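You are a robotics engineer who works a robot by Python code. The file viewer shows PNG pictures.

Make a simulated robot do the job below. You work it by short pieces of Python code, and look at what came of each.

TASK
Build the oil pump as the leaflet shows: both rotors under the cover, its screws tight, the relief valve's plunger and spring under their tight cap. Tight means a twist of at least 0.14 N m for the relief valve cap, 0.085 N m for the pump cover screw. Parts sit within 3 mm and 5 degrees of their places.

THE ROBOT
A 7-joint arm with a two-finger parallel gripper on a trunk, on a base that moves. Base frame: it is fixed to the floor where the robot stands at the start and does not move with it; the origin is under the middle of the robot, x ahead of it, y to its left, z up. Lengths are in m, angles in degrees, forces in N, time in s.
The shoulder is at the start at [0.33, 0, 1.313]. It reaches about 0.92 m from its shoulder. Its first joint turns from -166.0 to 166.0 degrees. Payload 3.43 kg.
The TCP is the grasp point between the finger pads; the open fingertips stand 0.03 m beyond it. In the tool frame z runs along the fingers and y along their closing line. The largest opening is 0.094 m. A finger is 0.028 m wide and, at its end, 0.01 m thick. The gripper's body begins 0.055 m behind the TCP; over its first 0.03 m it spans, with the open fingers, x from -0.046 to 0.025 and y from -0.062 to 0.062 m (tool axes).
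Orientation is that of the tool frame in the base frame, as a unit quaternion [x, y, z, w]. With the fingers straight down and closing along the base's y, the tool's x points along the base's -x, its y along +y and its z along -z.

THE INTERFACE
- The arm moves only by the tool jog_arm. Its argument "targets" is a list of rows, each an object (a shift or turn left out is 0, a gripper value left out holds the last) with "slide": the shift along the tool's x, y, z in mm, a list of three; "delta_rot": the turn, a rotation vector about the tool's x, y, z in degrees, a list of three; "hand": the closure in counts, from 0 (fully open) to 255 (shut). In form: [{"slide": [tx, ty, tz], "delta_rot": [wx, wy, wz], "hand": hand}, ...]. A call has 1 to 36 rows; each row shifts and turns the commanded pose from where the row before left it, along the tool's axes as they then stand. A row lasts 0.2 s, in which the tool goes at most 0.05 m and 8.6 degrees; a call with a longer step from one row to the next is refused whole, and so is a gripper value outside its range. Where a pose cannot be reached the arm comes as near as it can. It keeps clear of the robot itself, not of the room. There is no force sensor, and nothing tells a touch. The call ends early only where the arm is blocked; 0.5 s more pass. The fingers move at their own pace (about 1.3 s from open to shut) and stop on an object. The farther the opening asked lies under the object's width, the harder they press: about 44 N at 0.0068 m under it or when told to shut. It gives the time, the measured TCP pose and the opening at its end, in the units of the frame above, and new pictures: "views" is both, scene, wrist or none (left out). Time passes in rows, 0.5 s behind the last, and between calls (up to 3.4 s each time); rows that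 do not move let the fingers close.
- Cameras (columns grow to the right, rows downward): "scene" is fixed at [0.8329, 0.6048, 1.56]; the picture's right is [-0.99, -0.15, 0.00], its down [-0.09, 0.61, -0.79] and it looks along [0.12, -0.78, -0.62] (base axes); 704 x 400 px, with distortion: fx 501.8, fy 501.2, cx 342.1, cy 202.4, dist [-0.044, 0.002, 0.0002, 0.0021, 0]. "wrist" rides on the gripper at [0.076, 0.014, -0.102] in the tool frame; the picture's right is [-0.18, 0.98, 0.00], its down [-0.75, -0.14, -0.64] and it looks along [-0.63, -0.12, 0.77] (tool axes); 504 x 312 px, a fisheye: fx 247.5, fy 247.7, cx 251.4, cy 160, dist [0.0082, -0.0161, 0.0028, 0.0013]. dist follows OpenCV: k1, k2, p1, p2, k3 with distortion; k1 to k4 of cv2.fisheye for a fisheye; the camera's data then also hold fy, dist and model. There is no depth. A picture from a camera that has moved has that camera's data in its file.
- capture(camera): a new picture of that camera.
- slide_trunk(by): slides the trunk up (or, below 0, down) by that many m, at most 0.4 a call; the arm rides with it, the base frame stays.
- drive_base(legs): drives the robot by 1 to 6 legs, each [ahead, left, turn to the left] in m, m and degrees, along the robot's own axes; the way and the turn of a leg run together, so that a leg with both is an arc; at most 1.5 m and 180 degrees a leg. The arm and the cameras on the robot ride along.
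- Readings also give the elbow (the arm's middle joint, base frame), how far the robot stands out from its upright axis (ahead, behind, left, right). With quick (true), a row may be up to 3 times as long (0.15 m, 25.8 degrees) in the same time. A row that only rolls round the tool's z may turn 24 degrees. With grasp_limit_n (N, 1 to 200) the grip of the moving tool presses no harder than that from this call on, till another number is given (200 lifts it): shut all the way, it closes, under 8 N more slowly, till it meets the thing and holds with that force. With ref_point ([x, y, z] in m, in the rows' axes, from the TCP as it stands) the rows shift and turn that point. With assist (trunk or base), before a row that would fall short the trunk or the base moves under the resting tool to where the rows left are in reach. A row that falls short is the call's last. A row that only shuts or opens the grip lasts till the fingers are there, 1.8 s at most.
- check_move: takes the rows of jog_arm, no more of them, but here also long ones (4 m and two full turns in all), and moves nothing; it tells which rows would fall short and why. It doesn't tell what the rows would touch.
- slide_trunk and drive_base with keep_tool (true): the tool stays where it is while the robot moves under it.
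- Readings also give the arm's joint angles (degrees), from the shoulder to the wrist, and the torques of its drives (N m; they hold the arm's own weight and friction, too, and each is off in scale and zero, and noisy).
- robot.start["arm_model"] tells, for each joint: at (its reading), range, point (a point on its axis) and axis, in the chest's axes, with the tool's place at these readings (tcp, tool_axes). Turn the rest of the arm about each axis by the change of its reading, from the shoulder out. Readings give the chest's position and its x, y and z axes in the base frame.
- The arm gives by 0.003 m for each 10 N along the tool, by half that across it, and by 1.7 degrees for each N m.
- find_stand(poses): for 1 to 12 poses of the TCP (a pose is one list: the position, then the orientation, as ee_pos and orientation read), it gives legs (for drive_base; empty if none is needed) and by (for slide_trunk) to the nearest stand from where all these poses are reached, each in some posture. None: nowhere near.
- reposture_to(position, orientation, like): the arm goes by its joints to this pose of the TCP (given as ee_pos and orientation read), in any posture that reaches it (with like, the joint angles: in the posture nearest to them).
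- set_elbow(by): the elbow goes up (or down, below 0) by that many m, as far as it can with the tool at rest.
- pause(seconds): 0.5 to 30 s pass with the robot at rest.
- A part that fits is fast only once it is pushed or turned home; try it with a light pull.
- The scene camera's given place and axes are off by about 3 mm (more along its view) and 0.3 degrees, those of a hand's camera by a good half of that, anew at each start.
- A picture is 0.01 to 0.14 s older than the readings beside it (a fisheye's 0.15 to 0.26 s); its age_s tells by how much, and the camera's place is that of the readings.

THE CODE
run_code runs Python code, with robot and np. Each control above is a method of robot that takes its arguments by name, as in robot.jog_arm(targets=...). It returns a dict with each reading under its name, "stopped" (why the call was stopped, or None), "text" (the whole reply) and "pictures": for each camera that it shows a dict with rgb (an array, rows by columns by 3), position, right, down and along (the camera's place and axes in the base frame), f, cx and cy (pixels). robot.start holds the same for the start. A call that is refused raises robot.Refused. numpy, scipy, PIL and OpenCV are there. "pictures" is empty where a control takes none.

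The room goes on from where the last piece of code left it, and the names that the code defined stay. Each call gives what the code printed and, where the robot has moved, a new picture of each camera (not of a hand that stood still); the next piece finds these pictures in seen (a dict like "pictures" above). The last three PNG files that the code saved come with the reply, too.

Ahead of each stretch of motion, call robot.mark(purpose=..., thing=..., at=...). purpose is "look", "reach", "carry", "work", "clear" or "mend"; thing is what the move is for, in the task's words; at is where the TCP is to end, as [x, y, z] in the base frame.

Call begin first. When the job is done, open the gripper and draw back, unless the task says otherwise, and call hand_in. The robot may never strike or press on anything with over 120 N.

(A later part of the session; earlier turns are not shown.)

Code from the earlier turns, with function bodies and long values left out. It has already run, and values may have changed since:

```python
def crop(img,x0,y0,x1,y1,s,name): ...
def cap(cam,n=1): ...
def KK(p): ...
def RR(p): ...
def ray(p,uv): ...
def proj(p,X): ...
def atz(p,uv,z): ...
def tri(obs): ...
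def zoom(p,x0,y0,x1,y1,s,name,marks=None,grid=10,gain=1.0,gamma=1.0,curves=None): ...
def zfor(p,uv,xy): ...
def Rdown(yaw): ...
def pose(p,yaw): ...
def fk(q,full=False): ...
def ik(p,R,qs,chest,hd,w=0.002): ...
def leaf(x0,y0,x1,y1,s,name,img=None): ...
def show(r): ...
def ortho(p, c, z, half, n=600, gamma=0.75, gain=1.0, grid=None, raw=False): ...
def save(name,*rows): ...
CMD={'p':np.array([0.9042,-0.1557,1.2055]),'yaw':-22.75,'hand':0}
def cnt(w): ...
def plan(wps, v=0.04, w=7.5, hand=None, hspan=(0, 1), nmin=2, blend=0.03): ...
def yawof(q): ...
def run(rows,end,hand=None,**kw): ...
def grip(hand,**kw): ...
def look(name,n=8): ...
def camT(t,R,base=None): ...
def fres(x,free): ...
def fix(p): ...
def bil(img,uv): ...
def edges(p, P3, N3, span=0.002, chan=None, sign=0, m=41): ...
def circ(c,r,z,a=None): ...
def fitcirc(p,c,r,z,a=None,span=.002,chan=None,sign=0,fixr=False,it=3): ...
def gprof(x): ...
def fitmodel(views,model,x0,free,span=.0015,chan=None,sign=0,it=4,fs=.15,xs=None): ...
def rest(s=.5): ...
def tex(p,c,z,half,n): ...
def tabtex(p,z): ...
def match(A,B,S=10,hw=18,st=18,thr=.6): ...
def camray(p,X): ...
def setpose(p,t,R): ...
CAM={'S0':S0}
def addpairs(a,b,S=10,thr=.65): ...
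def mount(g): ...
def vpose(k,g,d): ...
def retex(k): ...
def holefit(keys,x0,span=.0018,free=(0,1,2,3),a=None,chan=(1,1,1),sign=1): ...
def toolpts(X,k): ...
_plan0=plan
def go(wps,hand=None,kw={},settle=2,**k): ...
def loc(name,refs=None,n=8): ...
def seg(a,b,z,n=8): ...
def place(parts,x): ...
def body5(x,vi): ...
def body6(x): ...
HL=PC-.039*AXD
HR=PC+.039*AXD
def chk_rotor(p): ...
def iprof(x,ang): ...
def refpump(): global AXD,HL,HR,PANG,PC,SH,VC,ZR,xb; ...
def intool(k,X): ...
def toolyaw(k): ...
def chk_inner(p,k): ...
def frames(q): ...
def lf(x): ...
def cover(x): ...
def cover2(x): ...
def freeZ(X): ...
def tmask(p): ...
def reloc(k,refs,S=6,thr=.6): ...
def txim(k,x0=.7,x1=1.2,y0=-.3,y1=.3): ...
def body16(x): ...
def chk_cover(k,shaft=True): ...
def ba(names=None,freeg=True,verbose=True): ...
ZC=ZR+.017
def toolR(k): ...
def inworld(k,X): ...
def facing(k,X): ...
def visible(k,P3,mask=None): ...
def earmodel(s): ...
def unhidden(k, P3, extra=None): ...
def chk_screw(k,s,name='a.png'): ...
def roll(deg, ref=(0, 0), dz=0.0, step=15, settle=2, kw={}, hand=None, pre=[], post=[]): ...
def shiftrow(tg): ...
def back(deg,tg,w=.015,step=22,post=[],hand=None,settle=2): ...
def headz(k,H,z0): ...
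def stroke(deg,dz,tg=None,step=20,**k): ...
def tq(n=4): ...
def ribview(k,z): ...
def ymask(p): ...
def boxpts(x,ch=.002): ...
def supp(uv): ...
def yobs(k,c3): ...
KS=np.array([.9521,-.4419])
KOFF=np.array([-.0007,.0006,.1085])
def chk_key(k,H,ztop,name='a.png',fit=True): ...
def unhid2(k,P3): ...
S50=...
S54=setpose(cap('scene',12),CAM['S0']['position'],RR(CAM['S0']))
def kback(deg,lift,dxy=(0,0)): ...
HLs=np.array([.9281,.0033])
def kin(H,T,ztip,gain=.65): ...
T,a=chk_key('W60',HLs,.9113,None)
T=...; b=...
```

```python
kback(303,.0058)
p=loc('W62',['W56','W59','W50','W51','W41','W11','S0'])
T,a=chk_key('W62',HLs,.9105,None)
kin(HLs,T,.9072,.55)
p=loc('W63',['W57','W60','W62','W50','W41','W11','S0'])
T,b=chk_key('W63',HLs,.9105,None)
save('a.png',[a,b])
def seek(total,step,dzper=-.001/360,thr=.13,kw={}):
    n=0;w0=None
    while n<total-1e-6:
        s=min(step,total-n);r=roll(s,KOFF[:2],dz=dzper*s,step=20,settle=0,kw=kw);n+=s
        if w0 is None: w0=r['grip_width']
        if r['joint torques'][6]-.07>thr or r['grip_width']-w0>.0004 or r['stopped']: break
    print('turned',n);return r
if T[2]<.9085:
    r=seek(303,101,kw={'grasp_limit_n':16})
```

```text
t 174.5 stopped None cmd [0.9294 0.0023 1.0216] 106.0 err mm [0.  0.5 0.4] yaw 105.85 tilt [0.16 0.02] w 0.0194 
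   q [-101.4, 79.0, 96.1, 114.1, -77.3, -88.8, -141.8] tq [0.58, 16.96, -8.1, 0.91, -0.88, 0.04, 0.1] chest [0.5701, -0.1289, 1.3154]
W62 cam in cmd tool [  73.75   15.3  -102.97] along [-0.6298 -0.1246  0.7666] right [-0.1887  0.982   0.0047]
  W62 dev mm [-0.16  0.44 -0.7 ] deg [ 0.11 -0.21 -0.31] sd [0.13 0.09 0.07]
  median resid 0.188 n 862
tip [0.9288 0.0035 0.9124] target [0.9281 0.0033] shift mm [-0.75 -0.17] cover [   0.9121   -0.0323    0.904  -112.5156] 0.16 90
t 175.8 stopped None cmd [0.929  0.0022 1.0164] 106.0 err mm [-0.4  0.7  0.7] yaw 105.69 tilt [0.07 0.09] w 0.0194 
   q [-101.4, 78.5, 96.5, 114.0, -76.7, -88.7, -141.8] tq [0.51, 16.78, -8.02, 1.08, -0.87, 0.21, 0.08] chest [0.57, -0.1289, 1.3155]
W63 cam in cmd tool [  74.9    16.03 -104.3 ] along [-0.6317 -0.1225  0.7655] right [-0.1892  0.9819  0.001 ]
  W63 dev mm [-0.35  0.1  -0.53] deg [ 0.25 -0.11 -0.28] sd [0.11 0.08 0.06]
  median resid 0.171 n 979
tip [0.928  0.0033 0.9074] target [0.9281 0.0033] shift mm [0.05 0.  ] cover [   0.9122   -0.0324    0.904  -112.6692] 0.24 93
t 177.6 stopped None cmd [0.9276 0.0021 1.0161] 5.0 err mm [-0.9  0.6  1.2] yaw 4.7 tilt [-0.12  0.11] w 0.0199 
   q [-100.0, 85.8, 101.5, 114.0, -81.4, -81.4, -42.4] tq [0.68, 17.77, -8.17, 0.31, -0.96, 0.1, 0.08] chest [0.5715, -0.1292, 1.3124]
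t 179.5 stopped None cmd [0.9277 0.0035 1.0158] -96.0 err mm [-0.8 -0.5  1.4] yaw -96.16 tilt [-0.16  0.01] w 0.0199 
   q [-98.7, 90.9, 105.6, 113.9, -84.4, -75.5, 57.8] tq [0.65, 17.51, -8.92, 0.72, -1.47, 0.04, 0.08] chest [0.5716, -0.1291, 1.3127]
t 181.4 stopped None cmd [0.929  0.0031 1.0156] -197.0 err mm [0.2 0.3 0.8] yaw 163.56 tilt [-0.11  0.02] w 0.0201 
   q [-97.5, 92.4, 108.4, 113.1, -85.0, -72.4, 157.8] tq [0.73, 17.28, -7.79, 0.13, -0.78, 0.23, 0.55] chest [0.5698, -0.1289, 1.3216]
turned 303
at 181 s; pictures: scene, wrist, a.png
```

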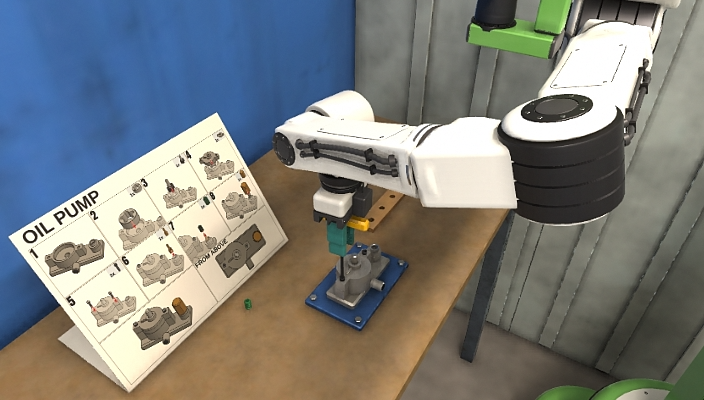

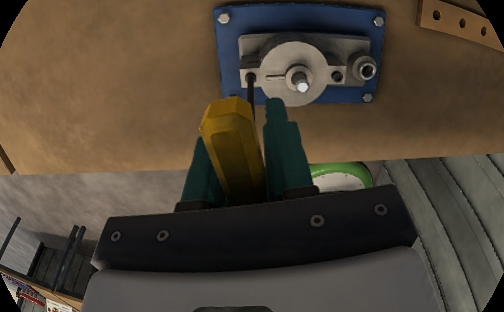

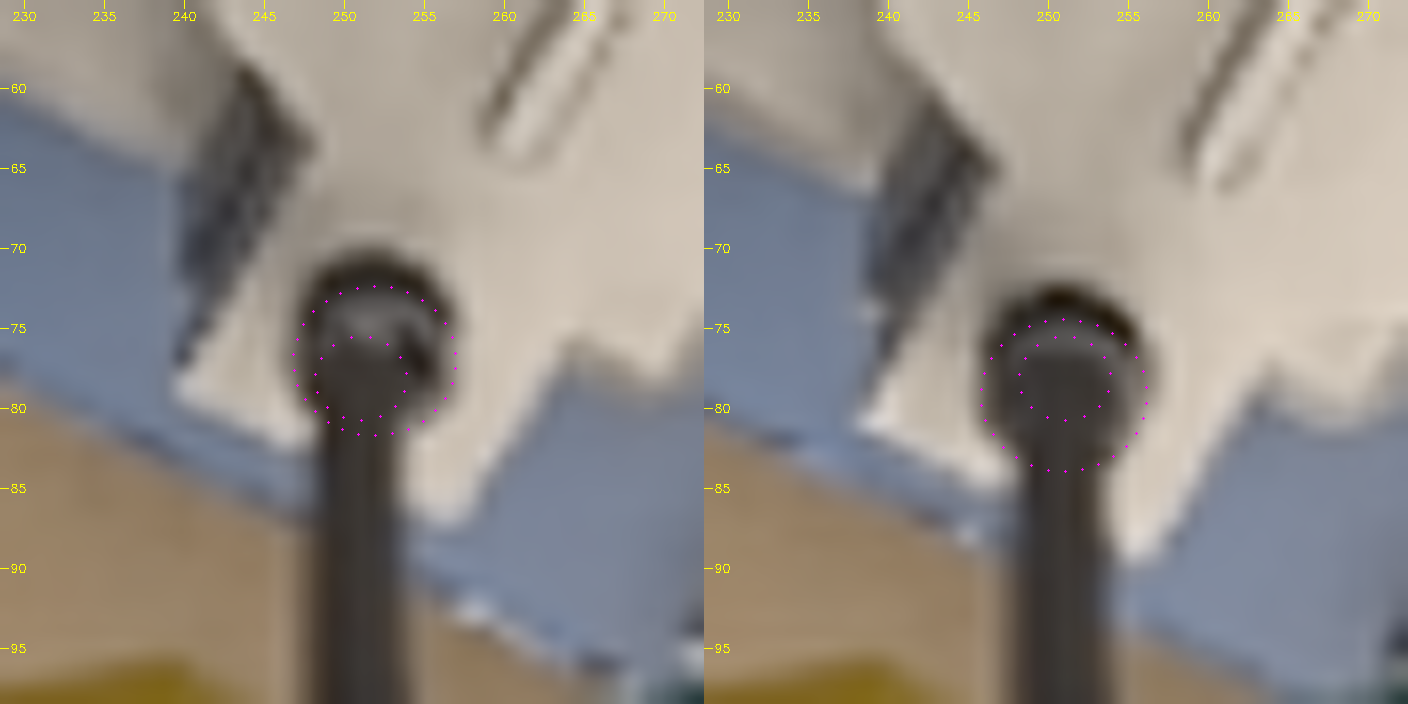

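```python
v=tq(2)
p=loc('W64',['W55','W58','W61','W45','W50','W11','S0'])
T,a=chk_key('W64',HLs,.9096,None)
S64=setpose(cap('scene',12),CAM['S0']['position'],RR(CAM['S0']))
save('a.png',[zoom(CAM[k],190,55,350,145,5,None,gamma=.6) for k in ('W61','W64')])
save('b.png',a)
zoom(S64,325,240,375,295,16,'c.png',gamma=.7,marks=[proj(S64,[*HLs,.9095]),proj(S64,[*HR,.9095])])
```

```text
torques [ 0.78 17.71 -7.92  0.24 -0.76  0.26  0.4 ] J7 [0.39 0.4 ]
W64 cam in cmd tool [  75.92   13.49 -103.64] along [-0.6355 -0.1147  0.7636] right [-0.1791  0.9838 -0.0014]
  W64 dev mm [-0.52 -0.27 -0.08] deg [0.18 0.21 0.32] sd [0.08 0.06 0.03]
  median resid 0.21 n 1339
tip [0.9273 0.0028 0.907 ] target [0.9281 0.0033] shift mm [0.82 0.52] cover [   0.912    -0.0324    0.904  -112.7034] 0.19 98
at 182 s; pictures: scene, wrist, a.png, b.png, c.png
```

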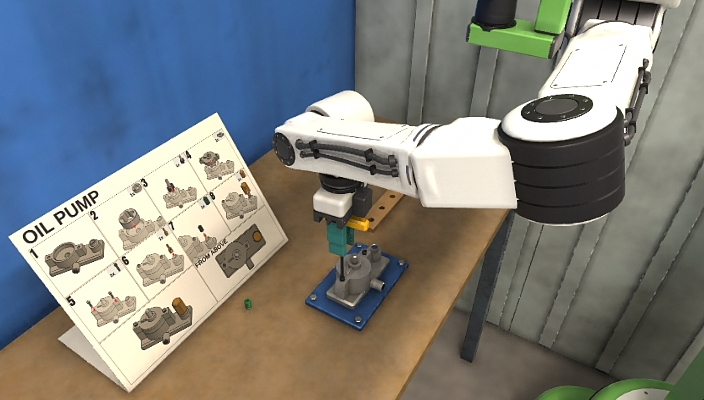

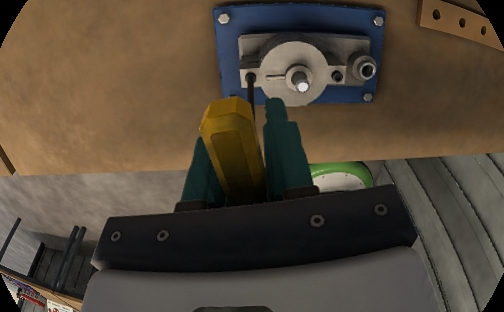

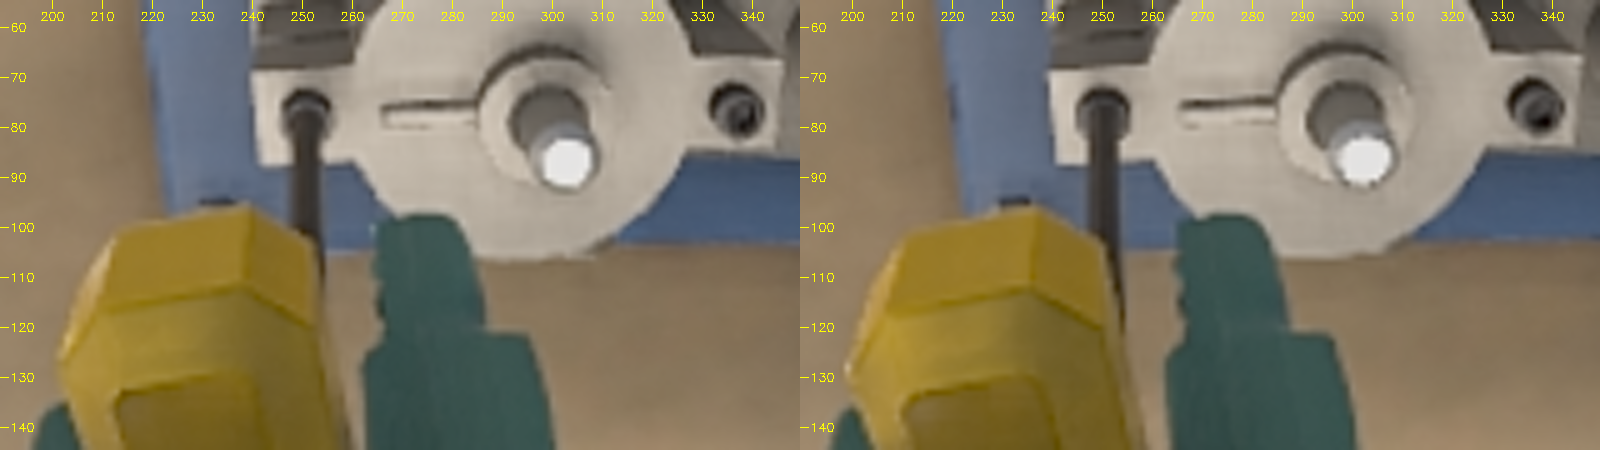

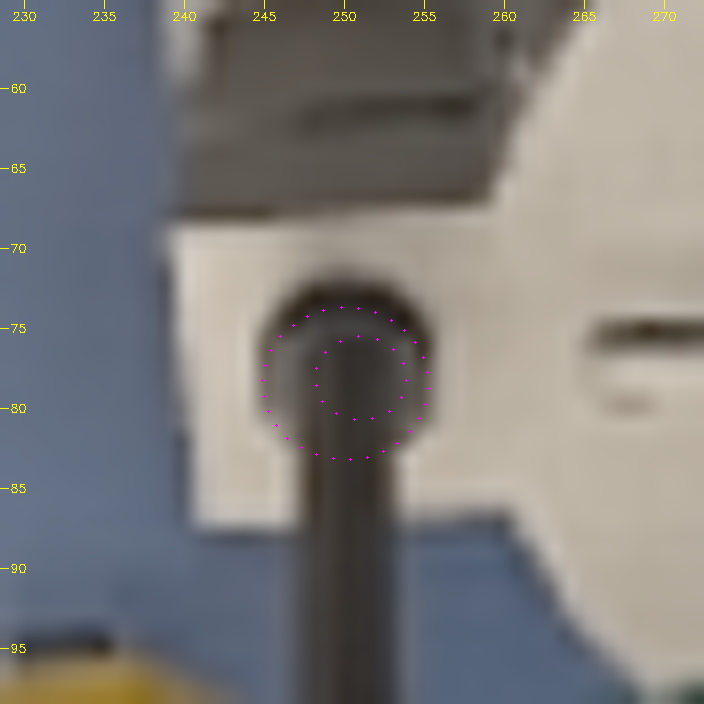

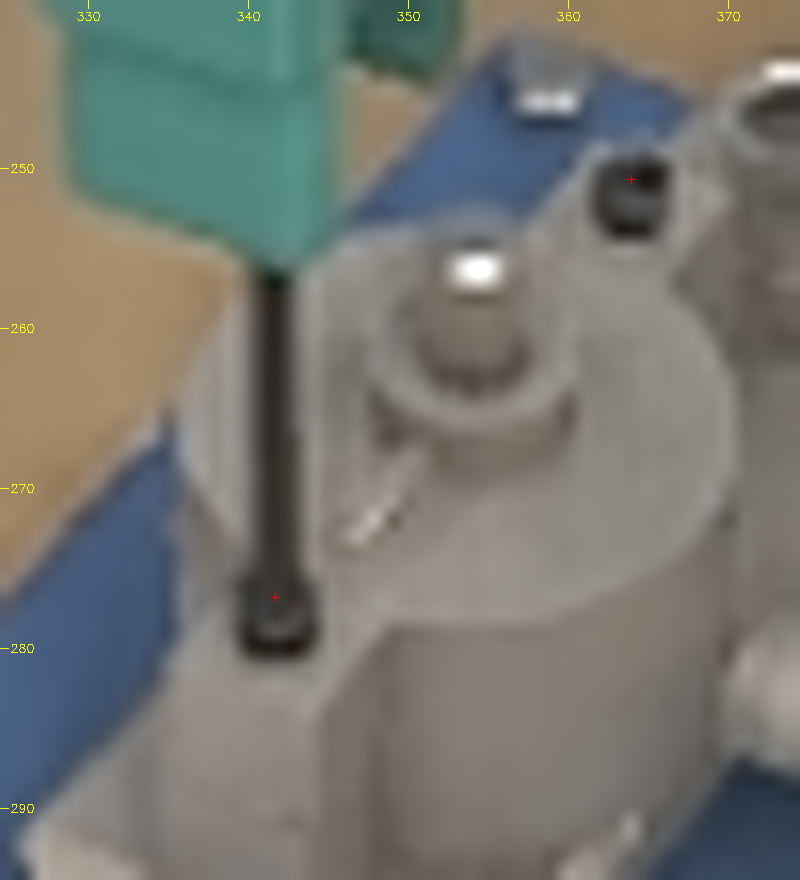

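```python
roll(-3,KOFF[:2],settle=0)
yw=-25;tg=np.r_[HR,.9125]-Rdown(yw).apply(KOFF)
robot.mark(purpose='carry',thing='hex key',at=list(map(float,tg)))
p0=CMD['p'].copy()
rows1,e1=_plan0([(p0+[0,0,.008],CMD['yaw'])],v=.005)
CMDs=dict(CMD);CMD['p']=e1[:3].copy()
rows2,e2=_plan0([([p0[0],p0[1],1.054],-160),([tg[0],tg[1],1.054],-55),(tg,yw)],blend=.012,v=.02,w=8.3);CMD.update(CMDs)
ck=robot.check_move(targets=rows1+rows2)['text'];print(len(rows1+rows2),ck)
if 'every row' in ck:
    run(rows1+rows2+[{},{},{}],e2)
    p=loc('W65',['W54','W5b','W6','W11','W12','W29','S0','W0'])
    T,a=chk_key('W65',HR,.9096)
    im=p['f32'].sum(2)
    for v in (82,86,90,94): print(v,np.round(im[v,245:258]))
    zoom(p,210,40,370,130,8,'b.png',gamma=.6)
    S65=setpose(cap('scene',12),CAM['S0']['position'],RR(CAM['S0']))
    zoom(S65,330,225,385,290,14,'c.png',gamma=.7,marks=[proj(S65,T),proj(S65,[*HR,.9095])])
```

```text
t 183.1 stopped None cmd [0.929  0.0031 1.0156] -194.0 err mm [-0.   0.4  0.8] yaw 165.52 tilt [0.13 0.1 ] w 0.0201 
   q [-97.7, 92.3, 108.3, 113.3, -84.6, -72.3, 155.7] tq [-0.06, 18.11, -8.85, -0.11, -0.89, 0.15, 0.09] chest [0.5699, -0.129, 1.3215]
26 every row is in reach
t 189.0 stopped None cmd [ 0.8963 -0.0683  1.021 ] -25.0 err mm [-0.5  1.3  0.3] yaw -25.18 tilt [-0.06  0.25] w 0.0201 
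   q [-94.6, 83.1, 101.9, 123.2, -77.6, -84.1, -27.4] tq [0.48, 16.06, -7.44, 0.95, -0.86, 0.04, 0.08] chest [0.5699, -0.129, 1.3218]
W65 cam in cmd tool [  77.41   15.1  -104.4 ] along [-0.6285 -0.1191  0.7686] right [-0.1894  0.9818 -0.0028]
  W65 dev mm [-0.45  0.32  0.19] deg [ 0.07  0.08 -0.32] sd [0.07 0.07 0.03]
  median resid 0.237 n 1357
tip [ 0.8966 -0.0676  0.9127] target [ 0.8972 -0.0681] shift mm [ 0.6  -0.44] cover [   0.9124   -0.0324    0.904  -112.4638] 0.21 103
82 [202. 202. 142.  79.  75.  81.  87.  99. 121. 159. 233. 241. 254.]
86 [201. 198. 136.  77.  75.  83.  89.  96. 114. 148. 130. 119. 110.]
90 [ 82.  76.  80.  80.  73.  82.  89.  95. 100.  97.  78.  80.  78.]
94 [104.  98.  88.  79.  71.  78.  86.  91. 106. 140. 114. 112. 112.]
at 189 s; pictures: scene, wrist, a.png, b.png, c.png
```

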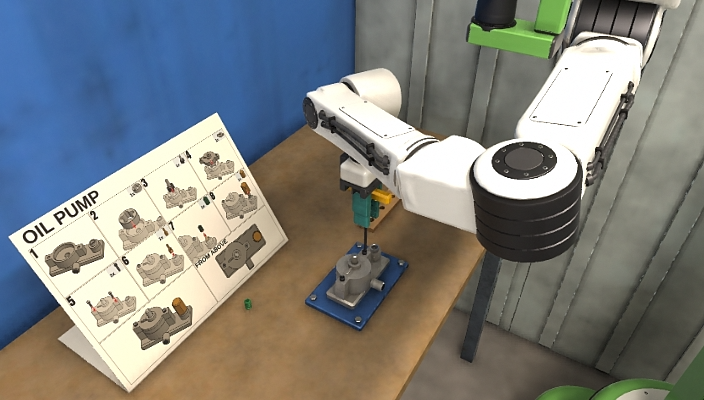

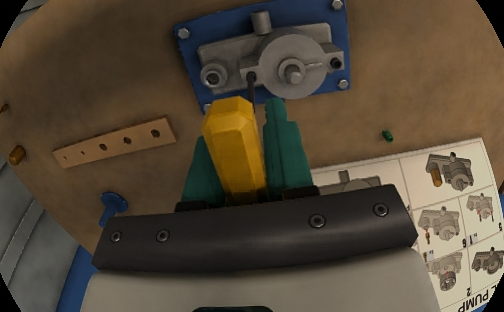

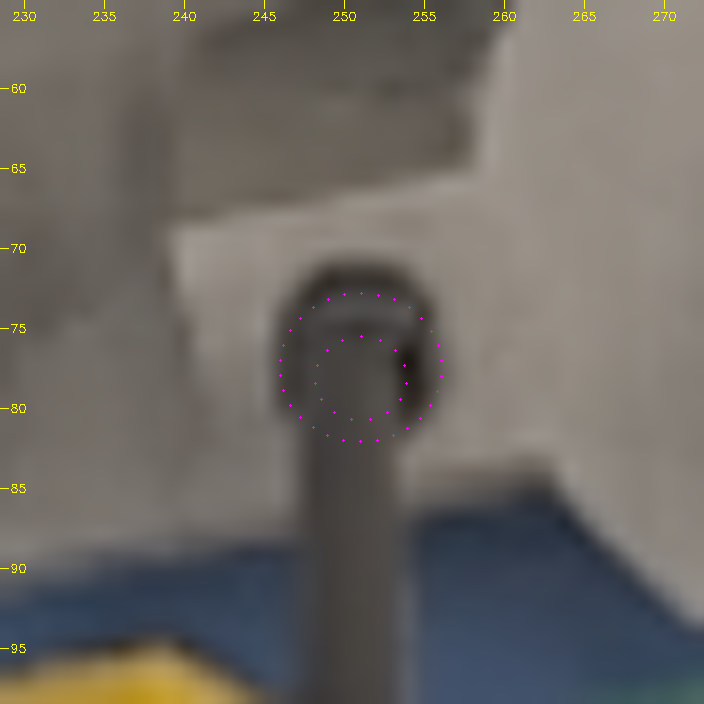

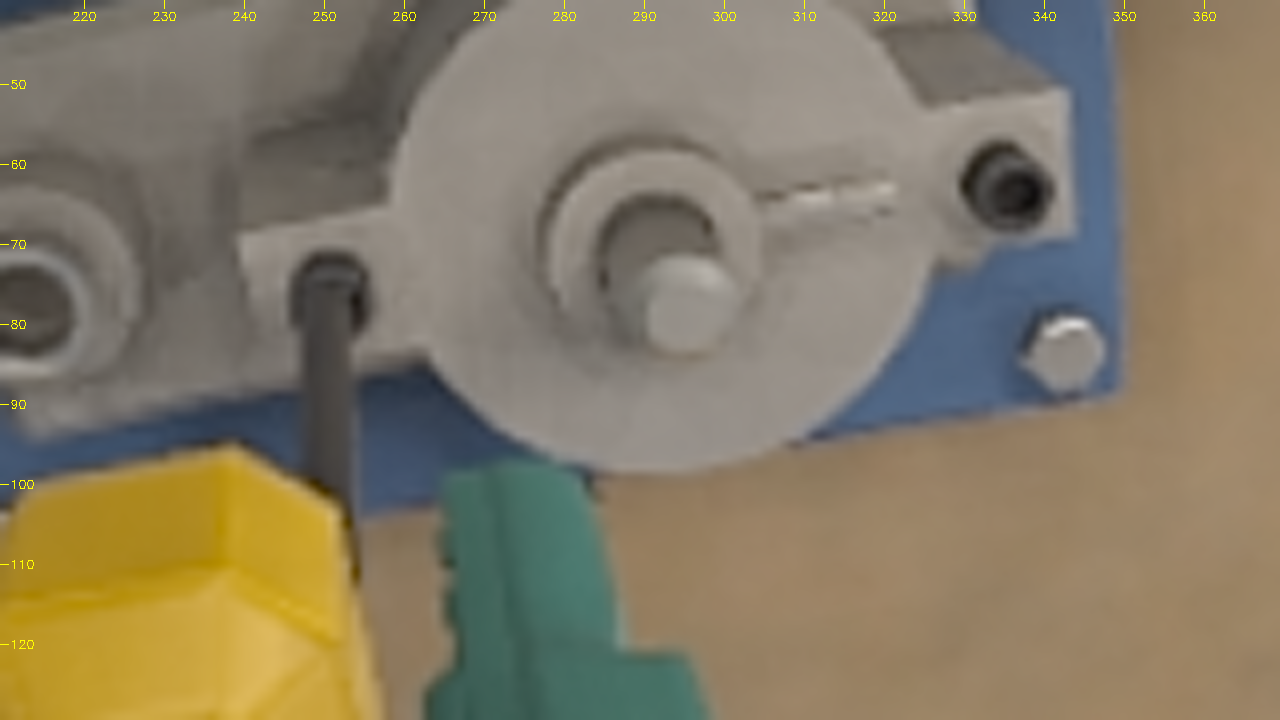

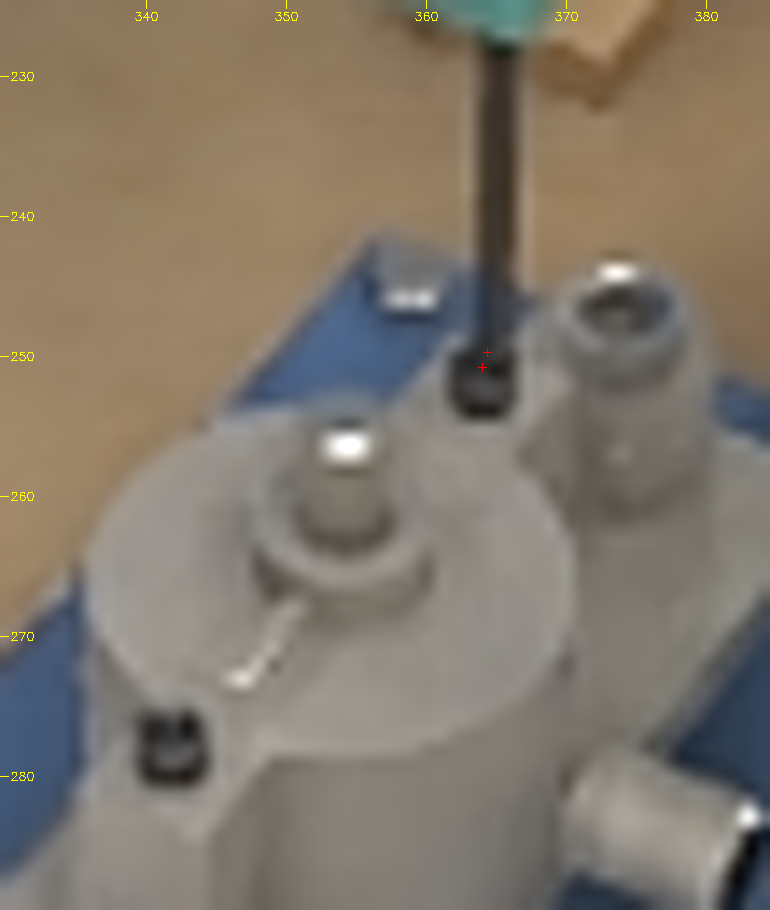

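```python
def linecen(p,v,u0,hw=4):
    im=p['f32'].sum(2)[v];i0=int(round(u0));seg_=im[i0-hw:i0+hw+1];u=np.arange(i0-hw,i0+hw+1)
    lo=seg_.min();k=np.argmin(seg_);out=[]
    for sg in(-1,1):
        bg=seg_[0] if sg<0 else seg_[-1];h=(bg+lo)/2;j=k
        while 0<=j+sg<len(seg_) and seg_[j+sg]<h: j+=sg
        j2=min(max(j+sg,0),len(seg_)-1);out.append(u[j]+sg*(h-seg_[j])/(seg_[j2]-seg_[j]+1e-9))
    return np.mean(out)
def scene_off(S,k,zs):
    o=[]
    for z in zs:
        uv=proj(S,inworld(k,[KOFF[0],KOFF[1],z]));v=int(round(uv[1]));o.append(linecen(S,v,uv[0],3)-uv[0])
    return np.round(o,2)
zs=np.arange(.062,.1,.005)
print(scene_off(S50,'W50',zs));print(scene_off(S54,'W54',zs));print(scene_off(S64,'W64',zs));print(scene_off(S65,'W65',zs))
for k in ('W49','W54','W61','W64','W65'): print(k,[round(linecen(CAM[k],v,251,5),2) for v in (83,84,85,86)])
save('a.png',[zoom(CAM[k],195,60,275,140,8,None,gamma=.6) for k in ('W54','W65')])
```

```text
[-0.02 -0.16 -0.12 -0.14 -0.18 -0.12 -0.13 -0.14]
[0.26 0.24 0.15 0.15 0.12 0.28 0.21 0.24]
[-0.54 -0.6  -0.63 -0.62 -0.43 -0.4  -0.42 -0.37]
[0.15 0.21 0.3  0.33 0.34 0.41 0.41 0.3 ]
W49 [np.float64(251.19), np.float64(251.22), np.float64(251.2), np.float64(251.2)]
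W54 [np.float64(250.87), np.float64(250.89), np.float64(250.84), np.float64(250.79)]
W61 [np.float64(250.7), np.float64(250.69), np.float64(250.72), np.float64(250.82)]
W64 [np.float64(250.16), np.float64(250.17), np.float64(250.19), np.float64(250.18)]
W65 [np.float64(250.12), np.float64(250.02), np.float64(249.91), np.float64(249.51)]
at 189 s; pictures: a.png
```

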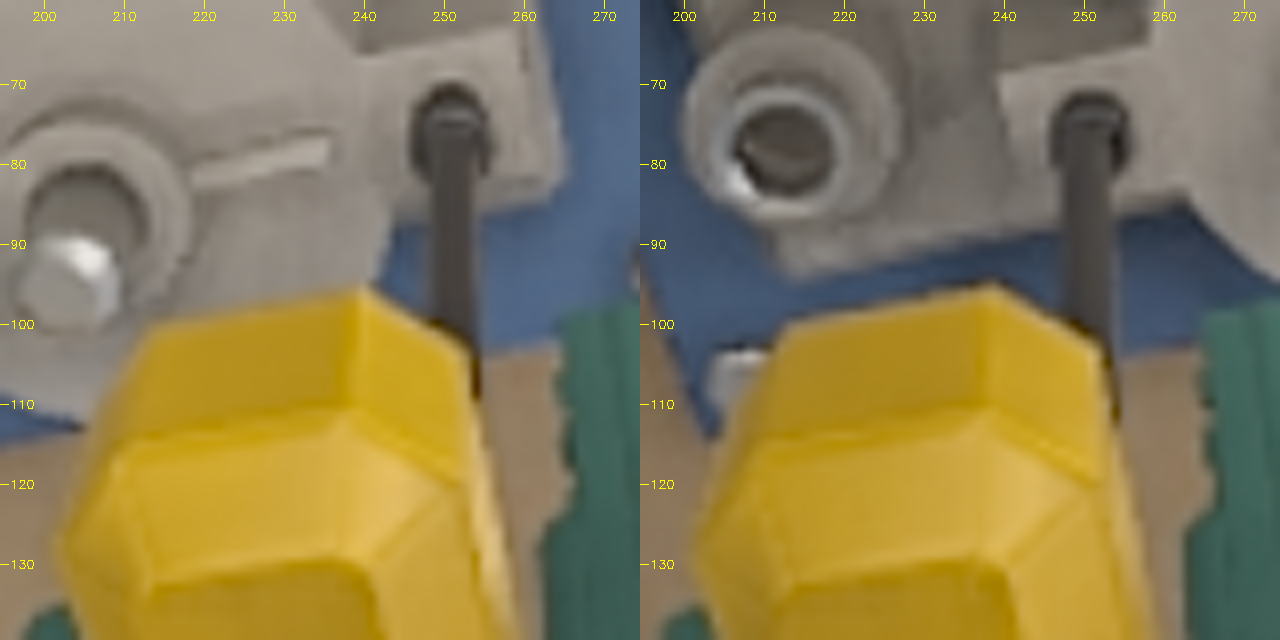

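```python
KOFF=np.array([-.0006,.0000,.1085]);HRs=np.array([.8971,-.0681])
T=inworld('W65',KOFF);print(T)
robot.mark(purpose='work',thing='pump cover screw',at=list(map(float,CMD['p']-[0,0,.006])))
kin(HRs,T,.9063,.6)
p=loc('W66',['W65','W54','W5b','W6','W11','W29','S0'])
T,a=chk_key('W66',HRs,.9096)
```

```text
[ 0.8962 -0.0681  0.9127]
t 190.3 stopped None cmd [ 0.8968 -0.0683  1.0146] -25.0 err mm [-1.6 -0.4  2.5] yaw -25.29 tilt [0.14 0.09] w 0.0201 
   q [-94.6, 82.6, 102.4, 123.0, -76.7, -83.7, -27.3] tq [-0.11, 15.53, -5.97, 0.83, -0.81, -0.17, 0.13] chest [0.5698, -0.129, 1.3217]
W66 cam in cmd tool [  78.12   14.43 -104.09] along [-0.6325 -0.1201  0.7652] right [-0.1894  0.9818 -0.0023]
  W66 dev mm [-0.07  0.35  1.67] deg [ 0.04 -0.12 -0.36] sd [0.09 0.07 0.03]
  median resid 0.267 n 865
tip [ 0.8975 -0.0681  0.9078] target [ 0.8971 -0.0681] shift mm [-0.39  0.01] cover [   0.9124   -0.0322    0.904  -112.5055] 0.18 101
at 190 s; pictures: scene, wrist, a.png
```

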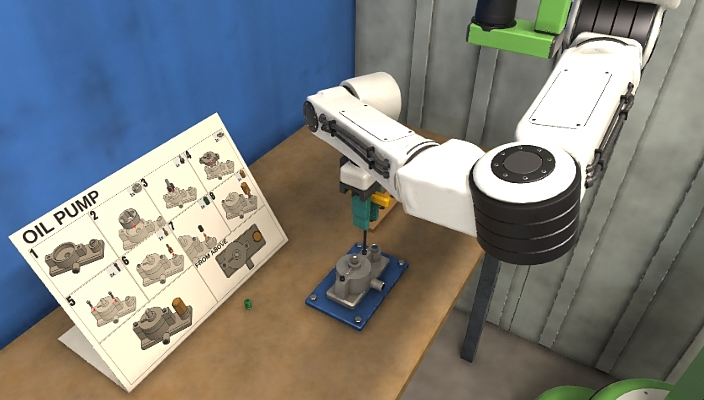

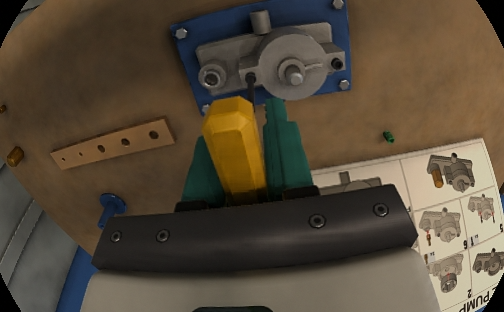

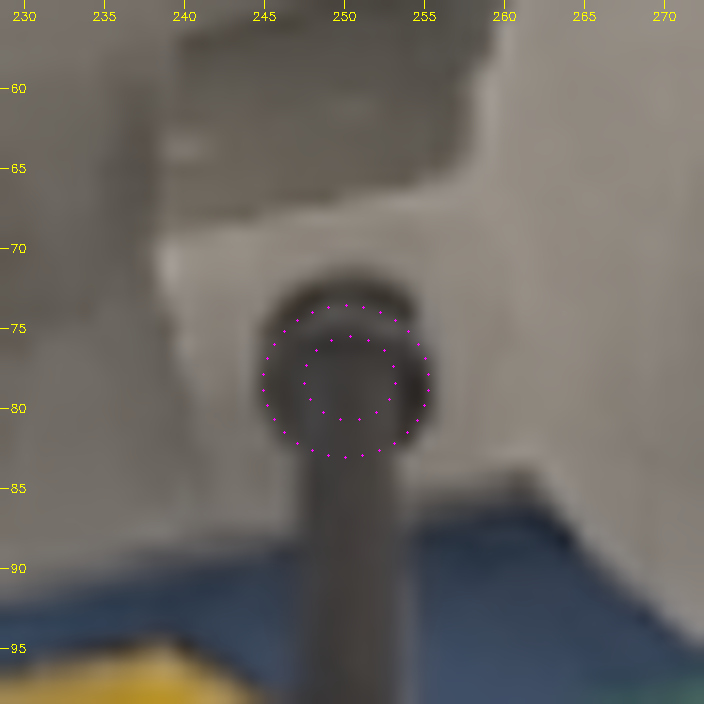

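```python
def headfit(k,H,z0=.9095):
    f=facing(k,H)
    def m(x):
        a=circ(x,.0043,x[2]-.0003,f+180+np.arange(-70,71,10));b=circ(x,.0045,ZC+x[3],f+np.arange(-80,81,10))
        return np.vstack([a[0],b[0]]),np.vstack([a[1],b[1]])
    x,e=fitmodel([CAM[k]],m,[*H,z0,0],[0,1,2],span=.001,chan=(1,1,1),sign=1);return x,e,proj(CAM[k],m(x)[0])
ims=[]
for k,H in (('W65',HL),('W66',HL),('W54',HR),('W64',HR),('W45',HR),('W45',HL)):
    x,e,uv=headfit(k,H,.9128 if (k,id(H))==('W45',id(HL)) else .9095);print(k,x,e)
    c=np.round(proj(CAM[k],[*H,.907])).astype(int);ims.append(zoom(CAM[k],c[0]-12,c[1]-12,c[0]+12,c[1]+12,18,None,gamma=.6,grid=0,curves=[uv]))
save('a.png',ims[:3],ims[3:])
```

```text
W65 [0.9277 0.0035 0.9116 0.    ] 0.1661061629066536
W66 [0.9278 0.0036 0.9117 0.    ] 0.18858681159729423
W54 [ 0.8969 -0.0678  0.9115  0.    ] 0.15316005962794776
W64 [ 0.8972 -0.0684  0.9107  0.    ] 0.15600312510718095
W45 [ 0.8971 -0.0684  0.9108  0.    ] 0.16466648645336235
W45 [0.927  0.004  0.9121 0.    ] 0.1074575404068079
at 190 s; pictures: a.png
```

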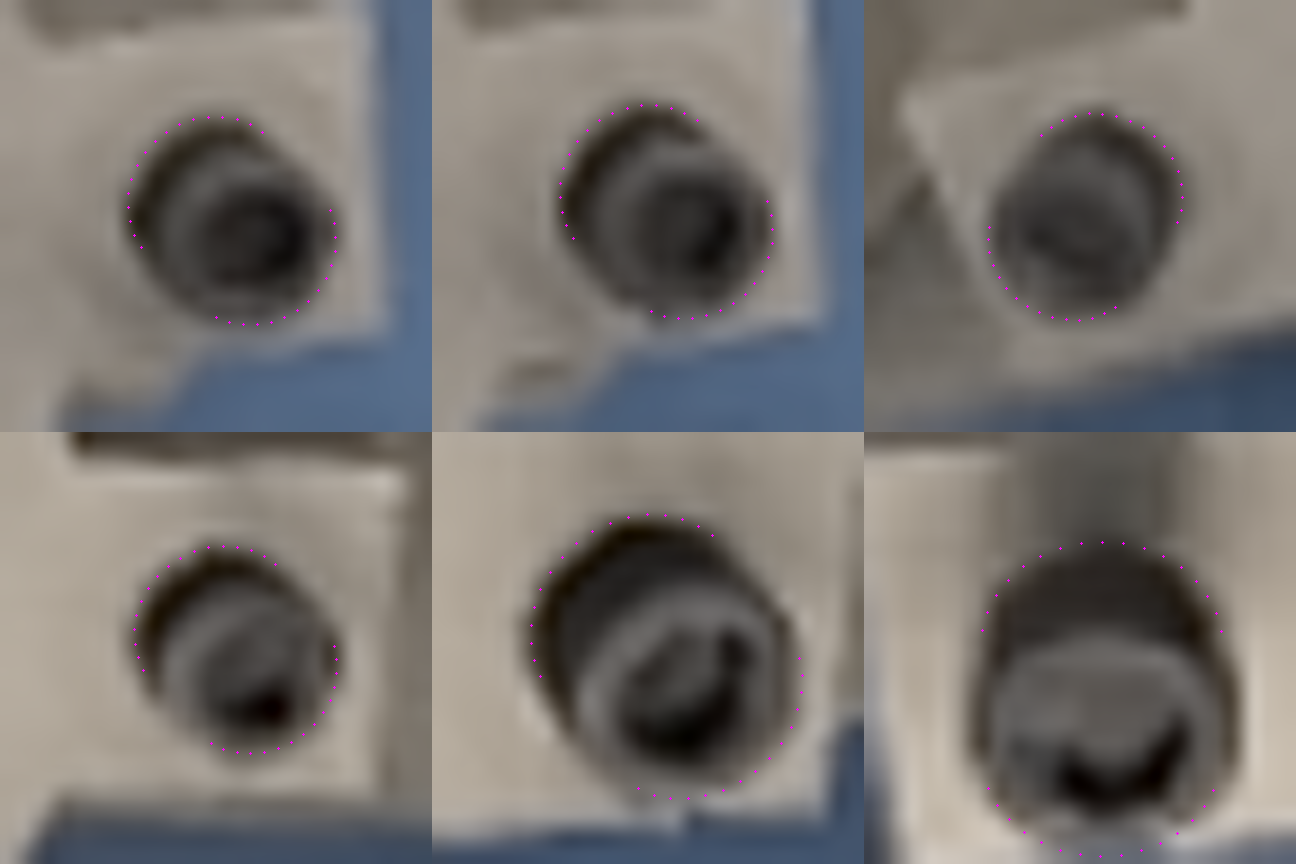

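```python
def seek2(total,step,ref,thr=.2,dzper=0,kw={}):
    n=0
    while n<total-1e-6:
        r=roll(step,ref,dz=dzper*step,step=12,settle=0,kw=kw);n+=step
        if r['joint torques'][6]-.07>thr or r['stopped']: break
    print('turned',n);return r
r=seek2(96,12,KOFF[:2])
v=tq(2)
p=loc('W67',['W65','W66','W54','W38','W11','W16','S0','W0'])
T,a=chk_key('W67',HRs,.9096)
```

```text
t 191.1 stopped None cmd [ 0.8969 -0.0682  1.0146] -37.0 err mm [-1.4 -0.2  2.4] yaw -36.62 tilt [0.14 0.07] w 0.0201 
   q [-94.5, 83.4, 102.9, 122.9, -77.2, -82.7, -16.0] tq [0.91, 16.66, -6.93, 1.04, -0.87, 0.11, 0.37] chest [0.5699, -0.129, 1.3217]
turned 12
torques [ 0.24 16.43 -7.16  1.32 -0.78 -0.02  0.36] J7 [0.38 0.34]
W67 cam in cmd tool [  77.14   14.85 -104.49] along [-0.6333 -0.1161  0.7652] right [-0.182   0.9833 -0.0016]
  W67 dev mm [-0.18  0.41  0.59] deg [-0.1  -0.15  0.13] sd [0.09 0.08 0.03]
  median resid 0.233 n 1140
tip [ 0.8975 -0.0683  0.9067] target [ 0.8971 -0.0681] shift mm [-0.35  0.23] cover [   0.9123   -0.0323    0.904  -112.4935] 0.22 109
at 192 s; pictures: scene, wrist, a.png
```

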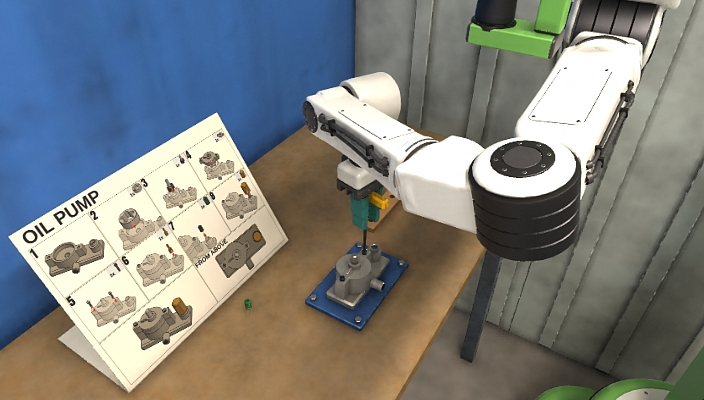

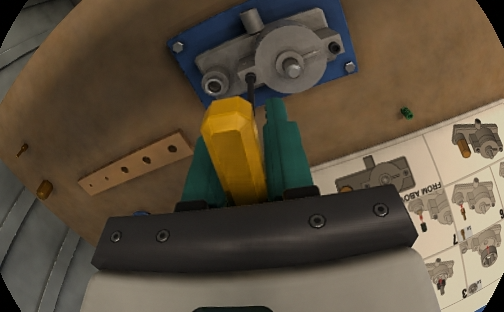

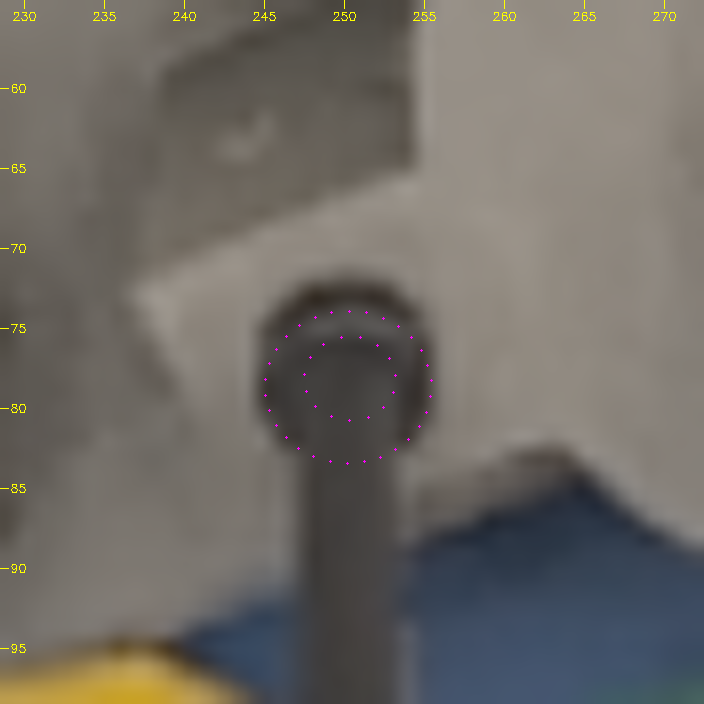

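```python
r=roll(12,KOFF[:2],step=6,settle=1)
v=tq(2)
p=loc('W68',['W65','W66','W67','W54','W38','W11','S0'])
T,a=chk_key('W68',HRs,.9096,None)
save('a.png',[zoom(CAM[k],195,60,275,140,8,None,gamma=.6) for k in ('W67','W68')])
```

```text
t 193.0 stopped None cmd [ 0.897  -0.0681  1.0146] -49.0 err mm [-1.6 -0.3  2.4] yaw -48.52 tilt [ 0.21 -0.09] w 0.0201 
   q [-94.3, 84.3, 103.5, 122.9, -77.6, -81.7, -4.4] tq [0.17, 16.37, -5.68, 1.37, -0.83, -0.26, 0.56] chest [0.5698, -0.129, 1.3218]
torques [ 0.44 16.31 -6.08  1.18 -0.88 -0.36  0.49] J7 [0.54 0.44]
W68 cam in cmd tool [  78.19   12.78 -104.59] along [-0.6359 -0.1126  0.7635] right [-0.1768  0.9842 -0.0022]
  W68 dev mm [-0.49  0.42  0.43] deg [-0.27 -0.22  0.44] sd [0.15 0.1  0.04]
  median resid 0.25 n 805
tip [ 0.8973 -0.0686  0.9065] target [ 0.8971 -0.0681] shift mm [-0.19  0.53] cover [   0.9122   -0.0322    0.904  -112.4658] 0.16 108
at 194 s; pictures: scene, wrist, a.png
```

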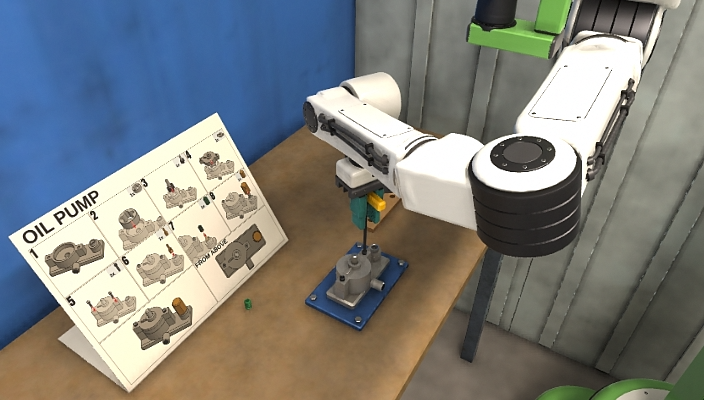

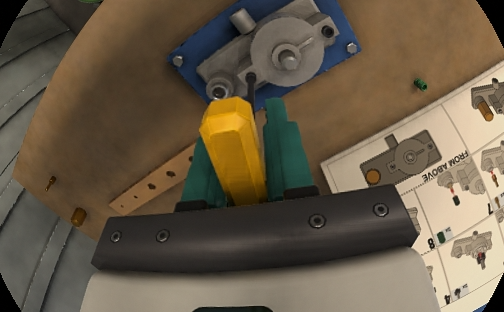

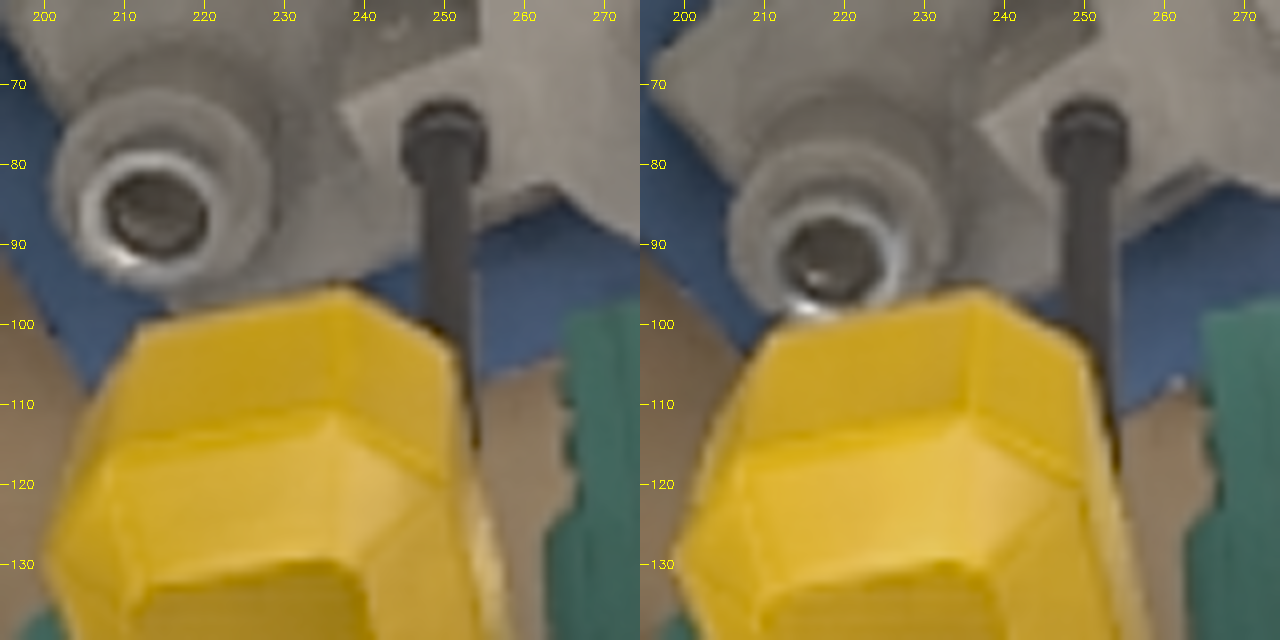

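```python
roll(-3,KOFF[:2],settle=0)
yw=-113.4;tg=np.r_[KS,.9015]-Rdown(yw).apply(KOFF)
robot.mark(purpose='carry',thing='hex key',at=[float(tg[0]),float(tg[1]),.951])
p0=CMD['p'].copy()
rows1,e1=_plan0([(p0+[0,0,.008],CMD['yaw'])],v=.005)
CMDs=dict(CMD);CMD['p']=e1[:3].copy()
rows2,e2=_plan0([([p0[0],p0[1],1.045],-48),([tg[0],tg[1],1.04],yw),(tg,yw)],blend=.02,v=.037,w=8.3);CMD.update(CMDs)
ck=robot.check_move(targets=rows1+rows2)['text'];print(len(rows1+rows2),ck)
if 'every row' in ck:
    run(rows1+rows2+[{},{}],e2)
    p=loc('W69',['W46','W47','W48','W49','W9','W1','S0'])
    hs=holefit(['W49','W69'],[*KS,.8964,.0112],span=.0015,a=np.arange(-40,175,6),free=(0,1,3),chan=None,sign=0);print(hs)
    T=inworld('W69',KOFF);print(T,(KS-T[:2])*1000,linecen(p,90,251,5))
    zoom(p,225,50,277,102,16,'a.png',gamma=.6,grid=5,curves=[proj(p,circ(T,.0025,T[2])[0][::6]),proj(p,circ(KS,.0115,.8964)[0][::3]),proj(p,circ(KS,.004,.8964)[0][::6])])
```

```text
t 194.8 stopped None cmd [ 0.8969 -0.0681  1.0146] -46.0 err mm [-2.1 -0.4  2.4] yaw -46.52 tilt [ 0.47 -0.08] w 0.02 
   q [-94.5, 84.0, 103.4, 123.1, -77.3, -81.8, -6.2] tq [0.7, 15.48, -6.4, 0.44, -0.94, -0.19, 0.11] chest [0.5698, -0.1289, 1.3218]
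17 every row is in reach
t 198.8 stopped None cmd [ 0.9523 -0.4413  1.01  ] -113.4 err mm [-3.8 -0.1  0.4] yaw -113.26 tilt [0. 0.] w 0.02 
   q [-31.3, 77.4, 93.1, 90.4, -77.4, -87.1, 30.8] tq [0.5, 20.34, -8.63, 0.72, -0.93, 0.01, 0.08] chest [0.5707, -0.1297, 1.3237]
W69 cam in cmd tool [  75.23   11.31 -102.3 ] along [-0.6289 -0.1166  0.7687] right [-0.183   0.9831 -0.0006]
  W69 dev mm [-2.83 -0.47 -0.52] deg [ 0.12  0.07 -0.07] sd [0.07 0.1  0.05]
  median resid 0.26 n 1009
(array([ 0.9517, -0.4424,  0.8964,  0.0126]), np.float64(0.32144373072844495))
[ 0.9491 -0.4421  0.901 ] [2.965  0.2365] 251.27062373045646
at 199 s; pictures: scene, wrist, a.png
```

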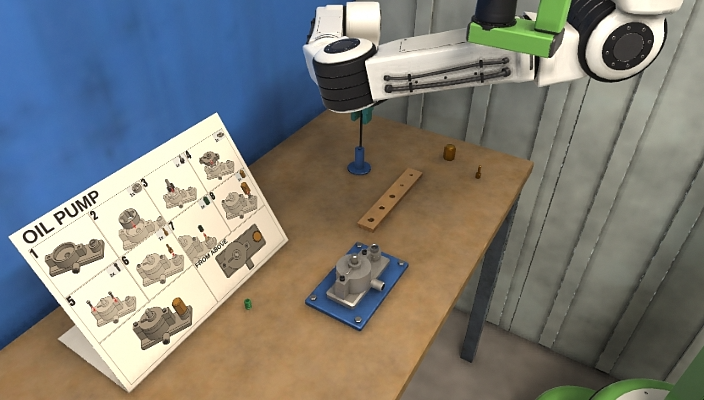

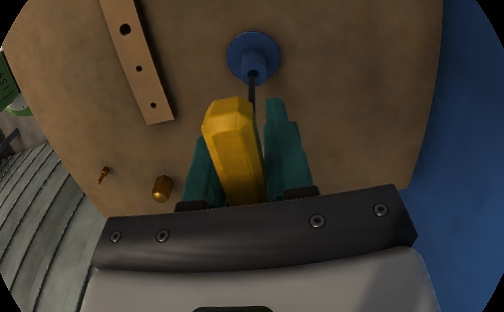

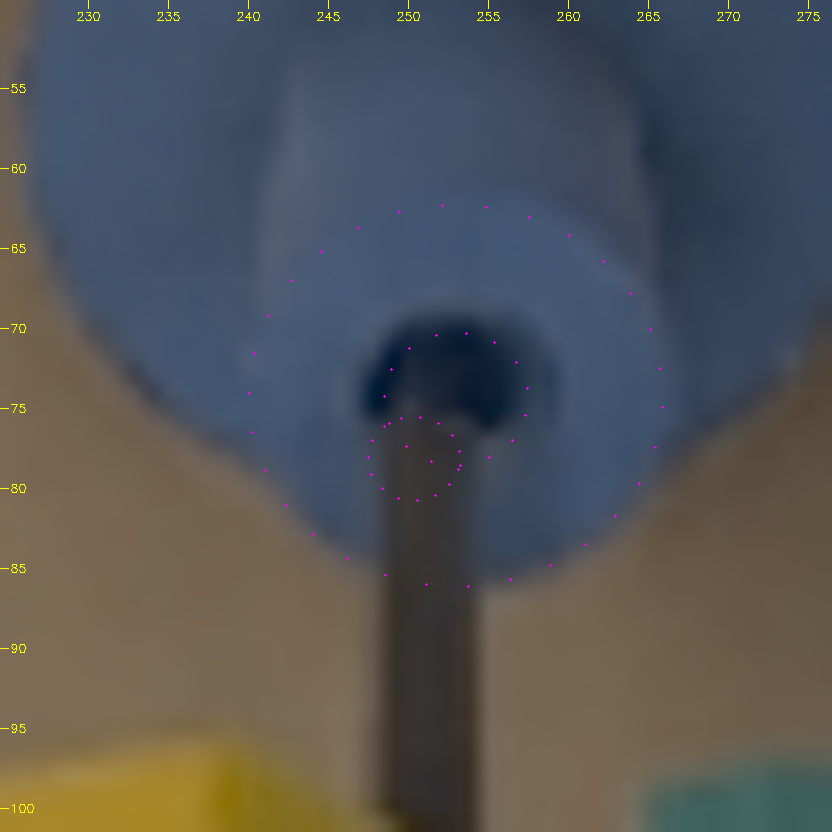

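```python
KOFF=np.array([-.0006,.0008,.1085]);T=inworld('W69',KOFF)
a=CMD['p']+np.r_[(KS-T[:2])*.8,-.002]
r=go([(a,yw),(a+[0,0,-.012],yw)],v=.005,blend=.001)
p=loc('W70',['W69','W47','W48','W49','W9','S0'])
T=inworld('W70',KOFF);print(T,(KS-T[:2])*1000)
if T[2]<.889:
    d=(KS-T[:2])*.5
    go([([CMD['p'][0]+d[0],CMD['p'][1]+d[1],.9508],yw)],v=.014)
    p=loc('W71',['W69','W70','W47','W48','W49','W9','S0'])
    T=inworld('W71',KOFF);print(T,(KS-T[:2])*1000,inworld('W48',KOFF))
save('a.png',[zoom(CAM[k],190,30,310,150,5,None,gamma=.6,curves=[proj(CAM[k],circ(KS,.0115,.8964)[0])]) for k in ('W48',list(CAM)[-1])])
```

```text
t 200.3 stopped None cmd [ 0.9541 -0.4409  0.996 ] -113.4 err mm [-1.6  0.2 -0.9] yaw -113.26 tilt [-0.1  -0.06] w 0.02 
   q [-31.4, 76.2, 93.8, 89.4, -76.2, -86.1, 31.7] tq [0.76, 20.88, -8.58, 0.94, -0.88, -0.03, 0.13] chest [0.5707, -0.1296, 1.3237]
W70 cam in cmd tool [  77.03   13.06 -102.1 ] along [-0.6313 -0.1185  0.7665] right [-0.1824  0.9832  0.0018]
  W70 dev mm [-1.59 -0.58 -0.24] deg [ 0.07  0.04 -0.01] sd [0.07 0.09 0.05]
  median resid 0.278 n 966
[ 0.953  -0.4422  0.8873] [-0.8571  0.3235]
t 201.8 stopped None cmd [ 0.9537 -0.4407  0.9508] -113.4 err mm [-1.2 -0.2 -0.1] yaw -113.26 tilt [-0.1  -0.06] w 0.0199 
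   q [-31.1, 72.3, 96.1, 86.6, -72.6, -83.2, 33.2] tq [-0.15, 20.46, -7.39, 1.35, -0.52, -0.21, 0.02] chest [0.5706, -0.1296, 1.3238]
W71 cam in cmd tool [  76.66   11.61 -103.3 ] along [-0.6315 -0.1188  0.7663] right [-0.1834  0.9831  0.0012]
  W71 dev mm [-1.09  0.04 -0.6 ] deg [-0.01  0.14  0.01] sd [0.05 0.07 0.04]
  median resid 0.25 n 1116
[ 0.9528 -0.4416  0.8417] [-0.7451 -0.3089] [ 0.9522 -0.4421  0.8417]
at 202 s; pictures: scene, wrist, a.png
```

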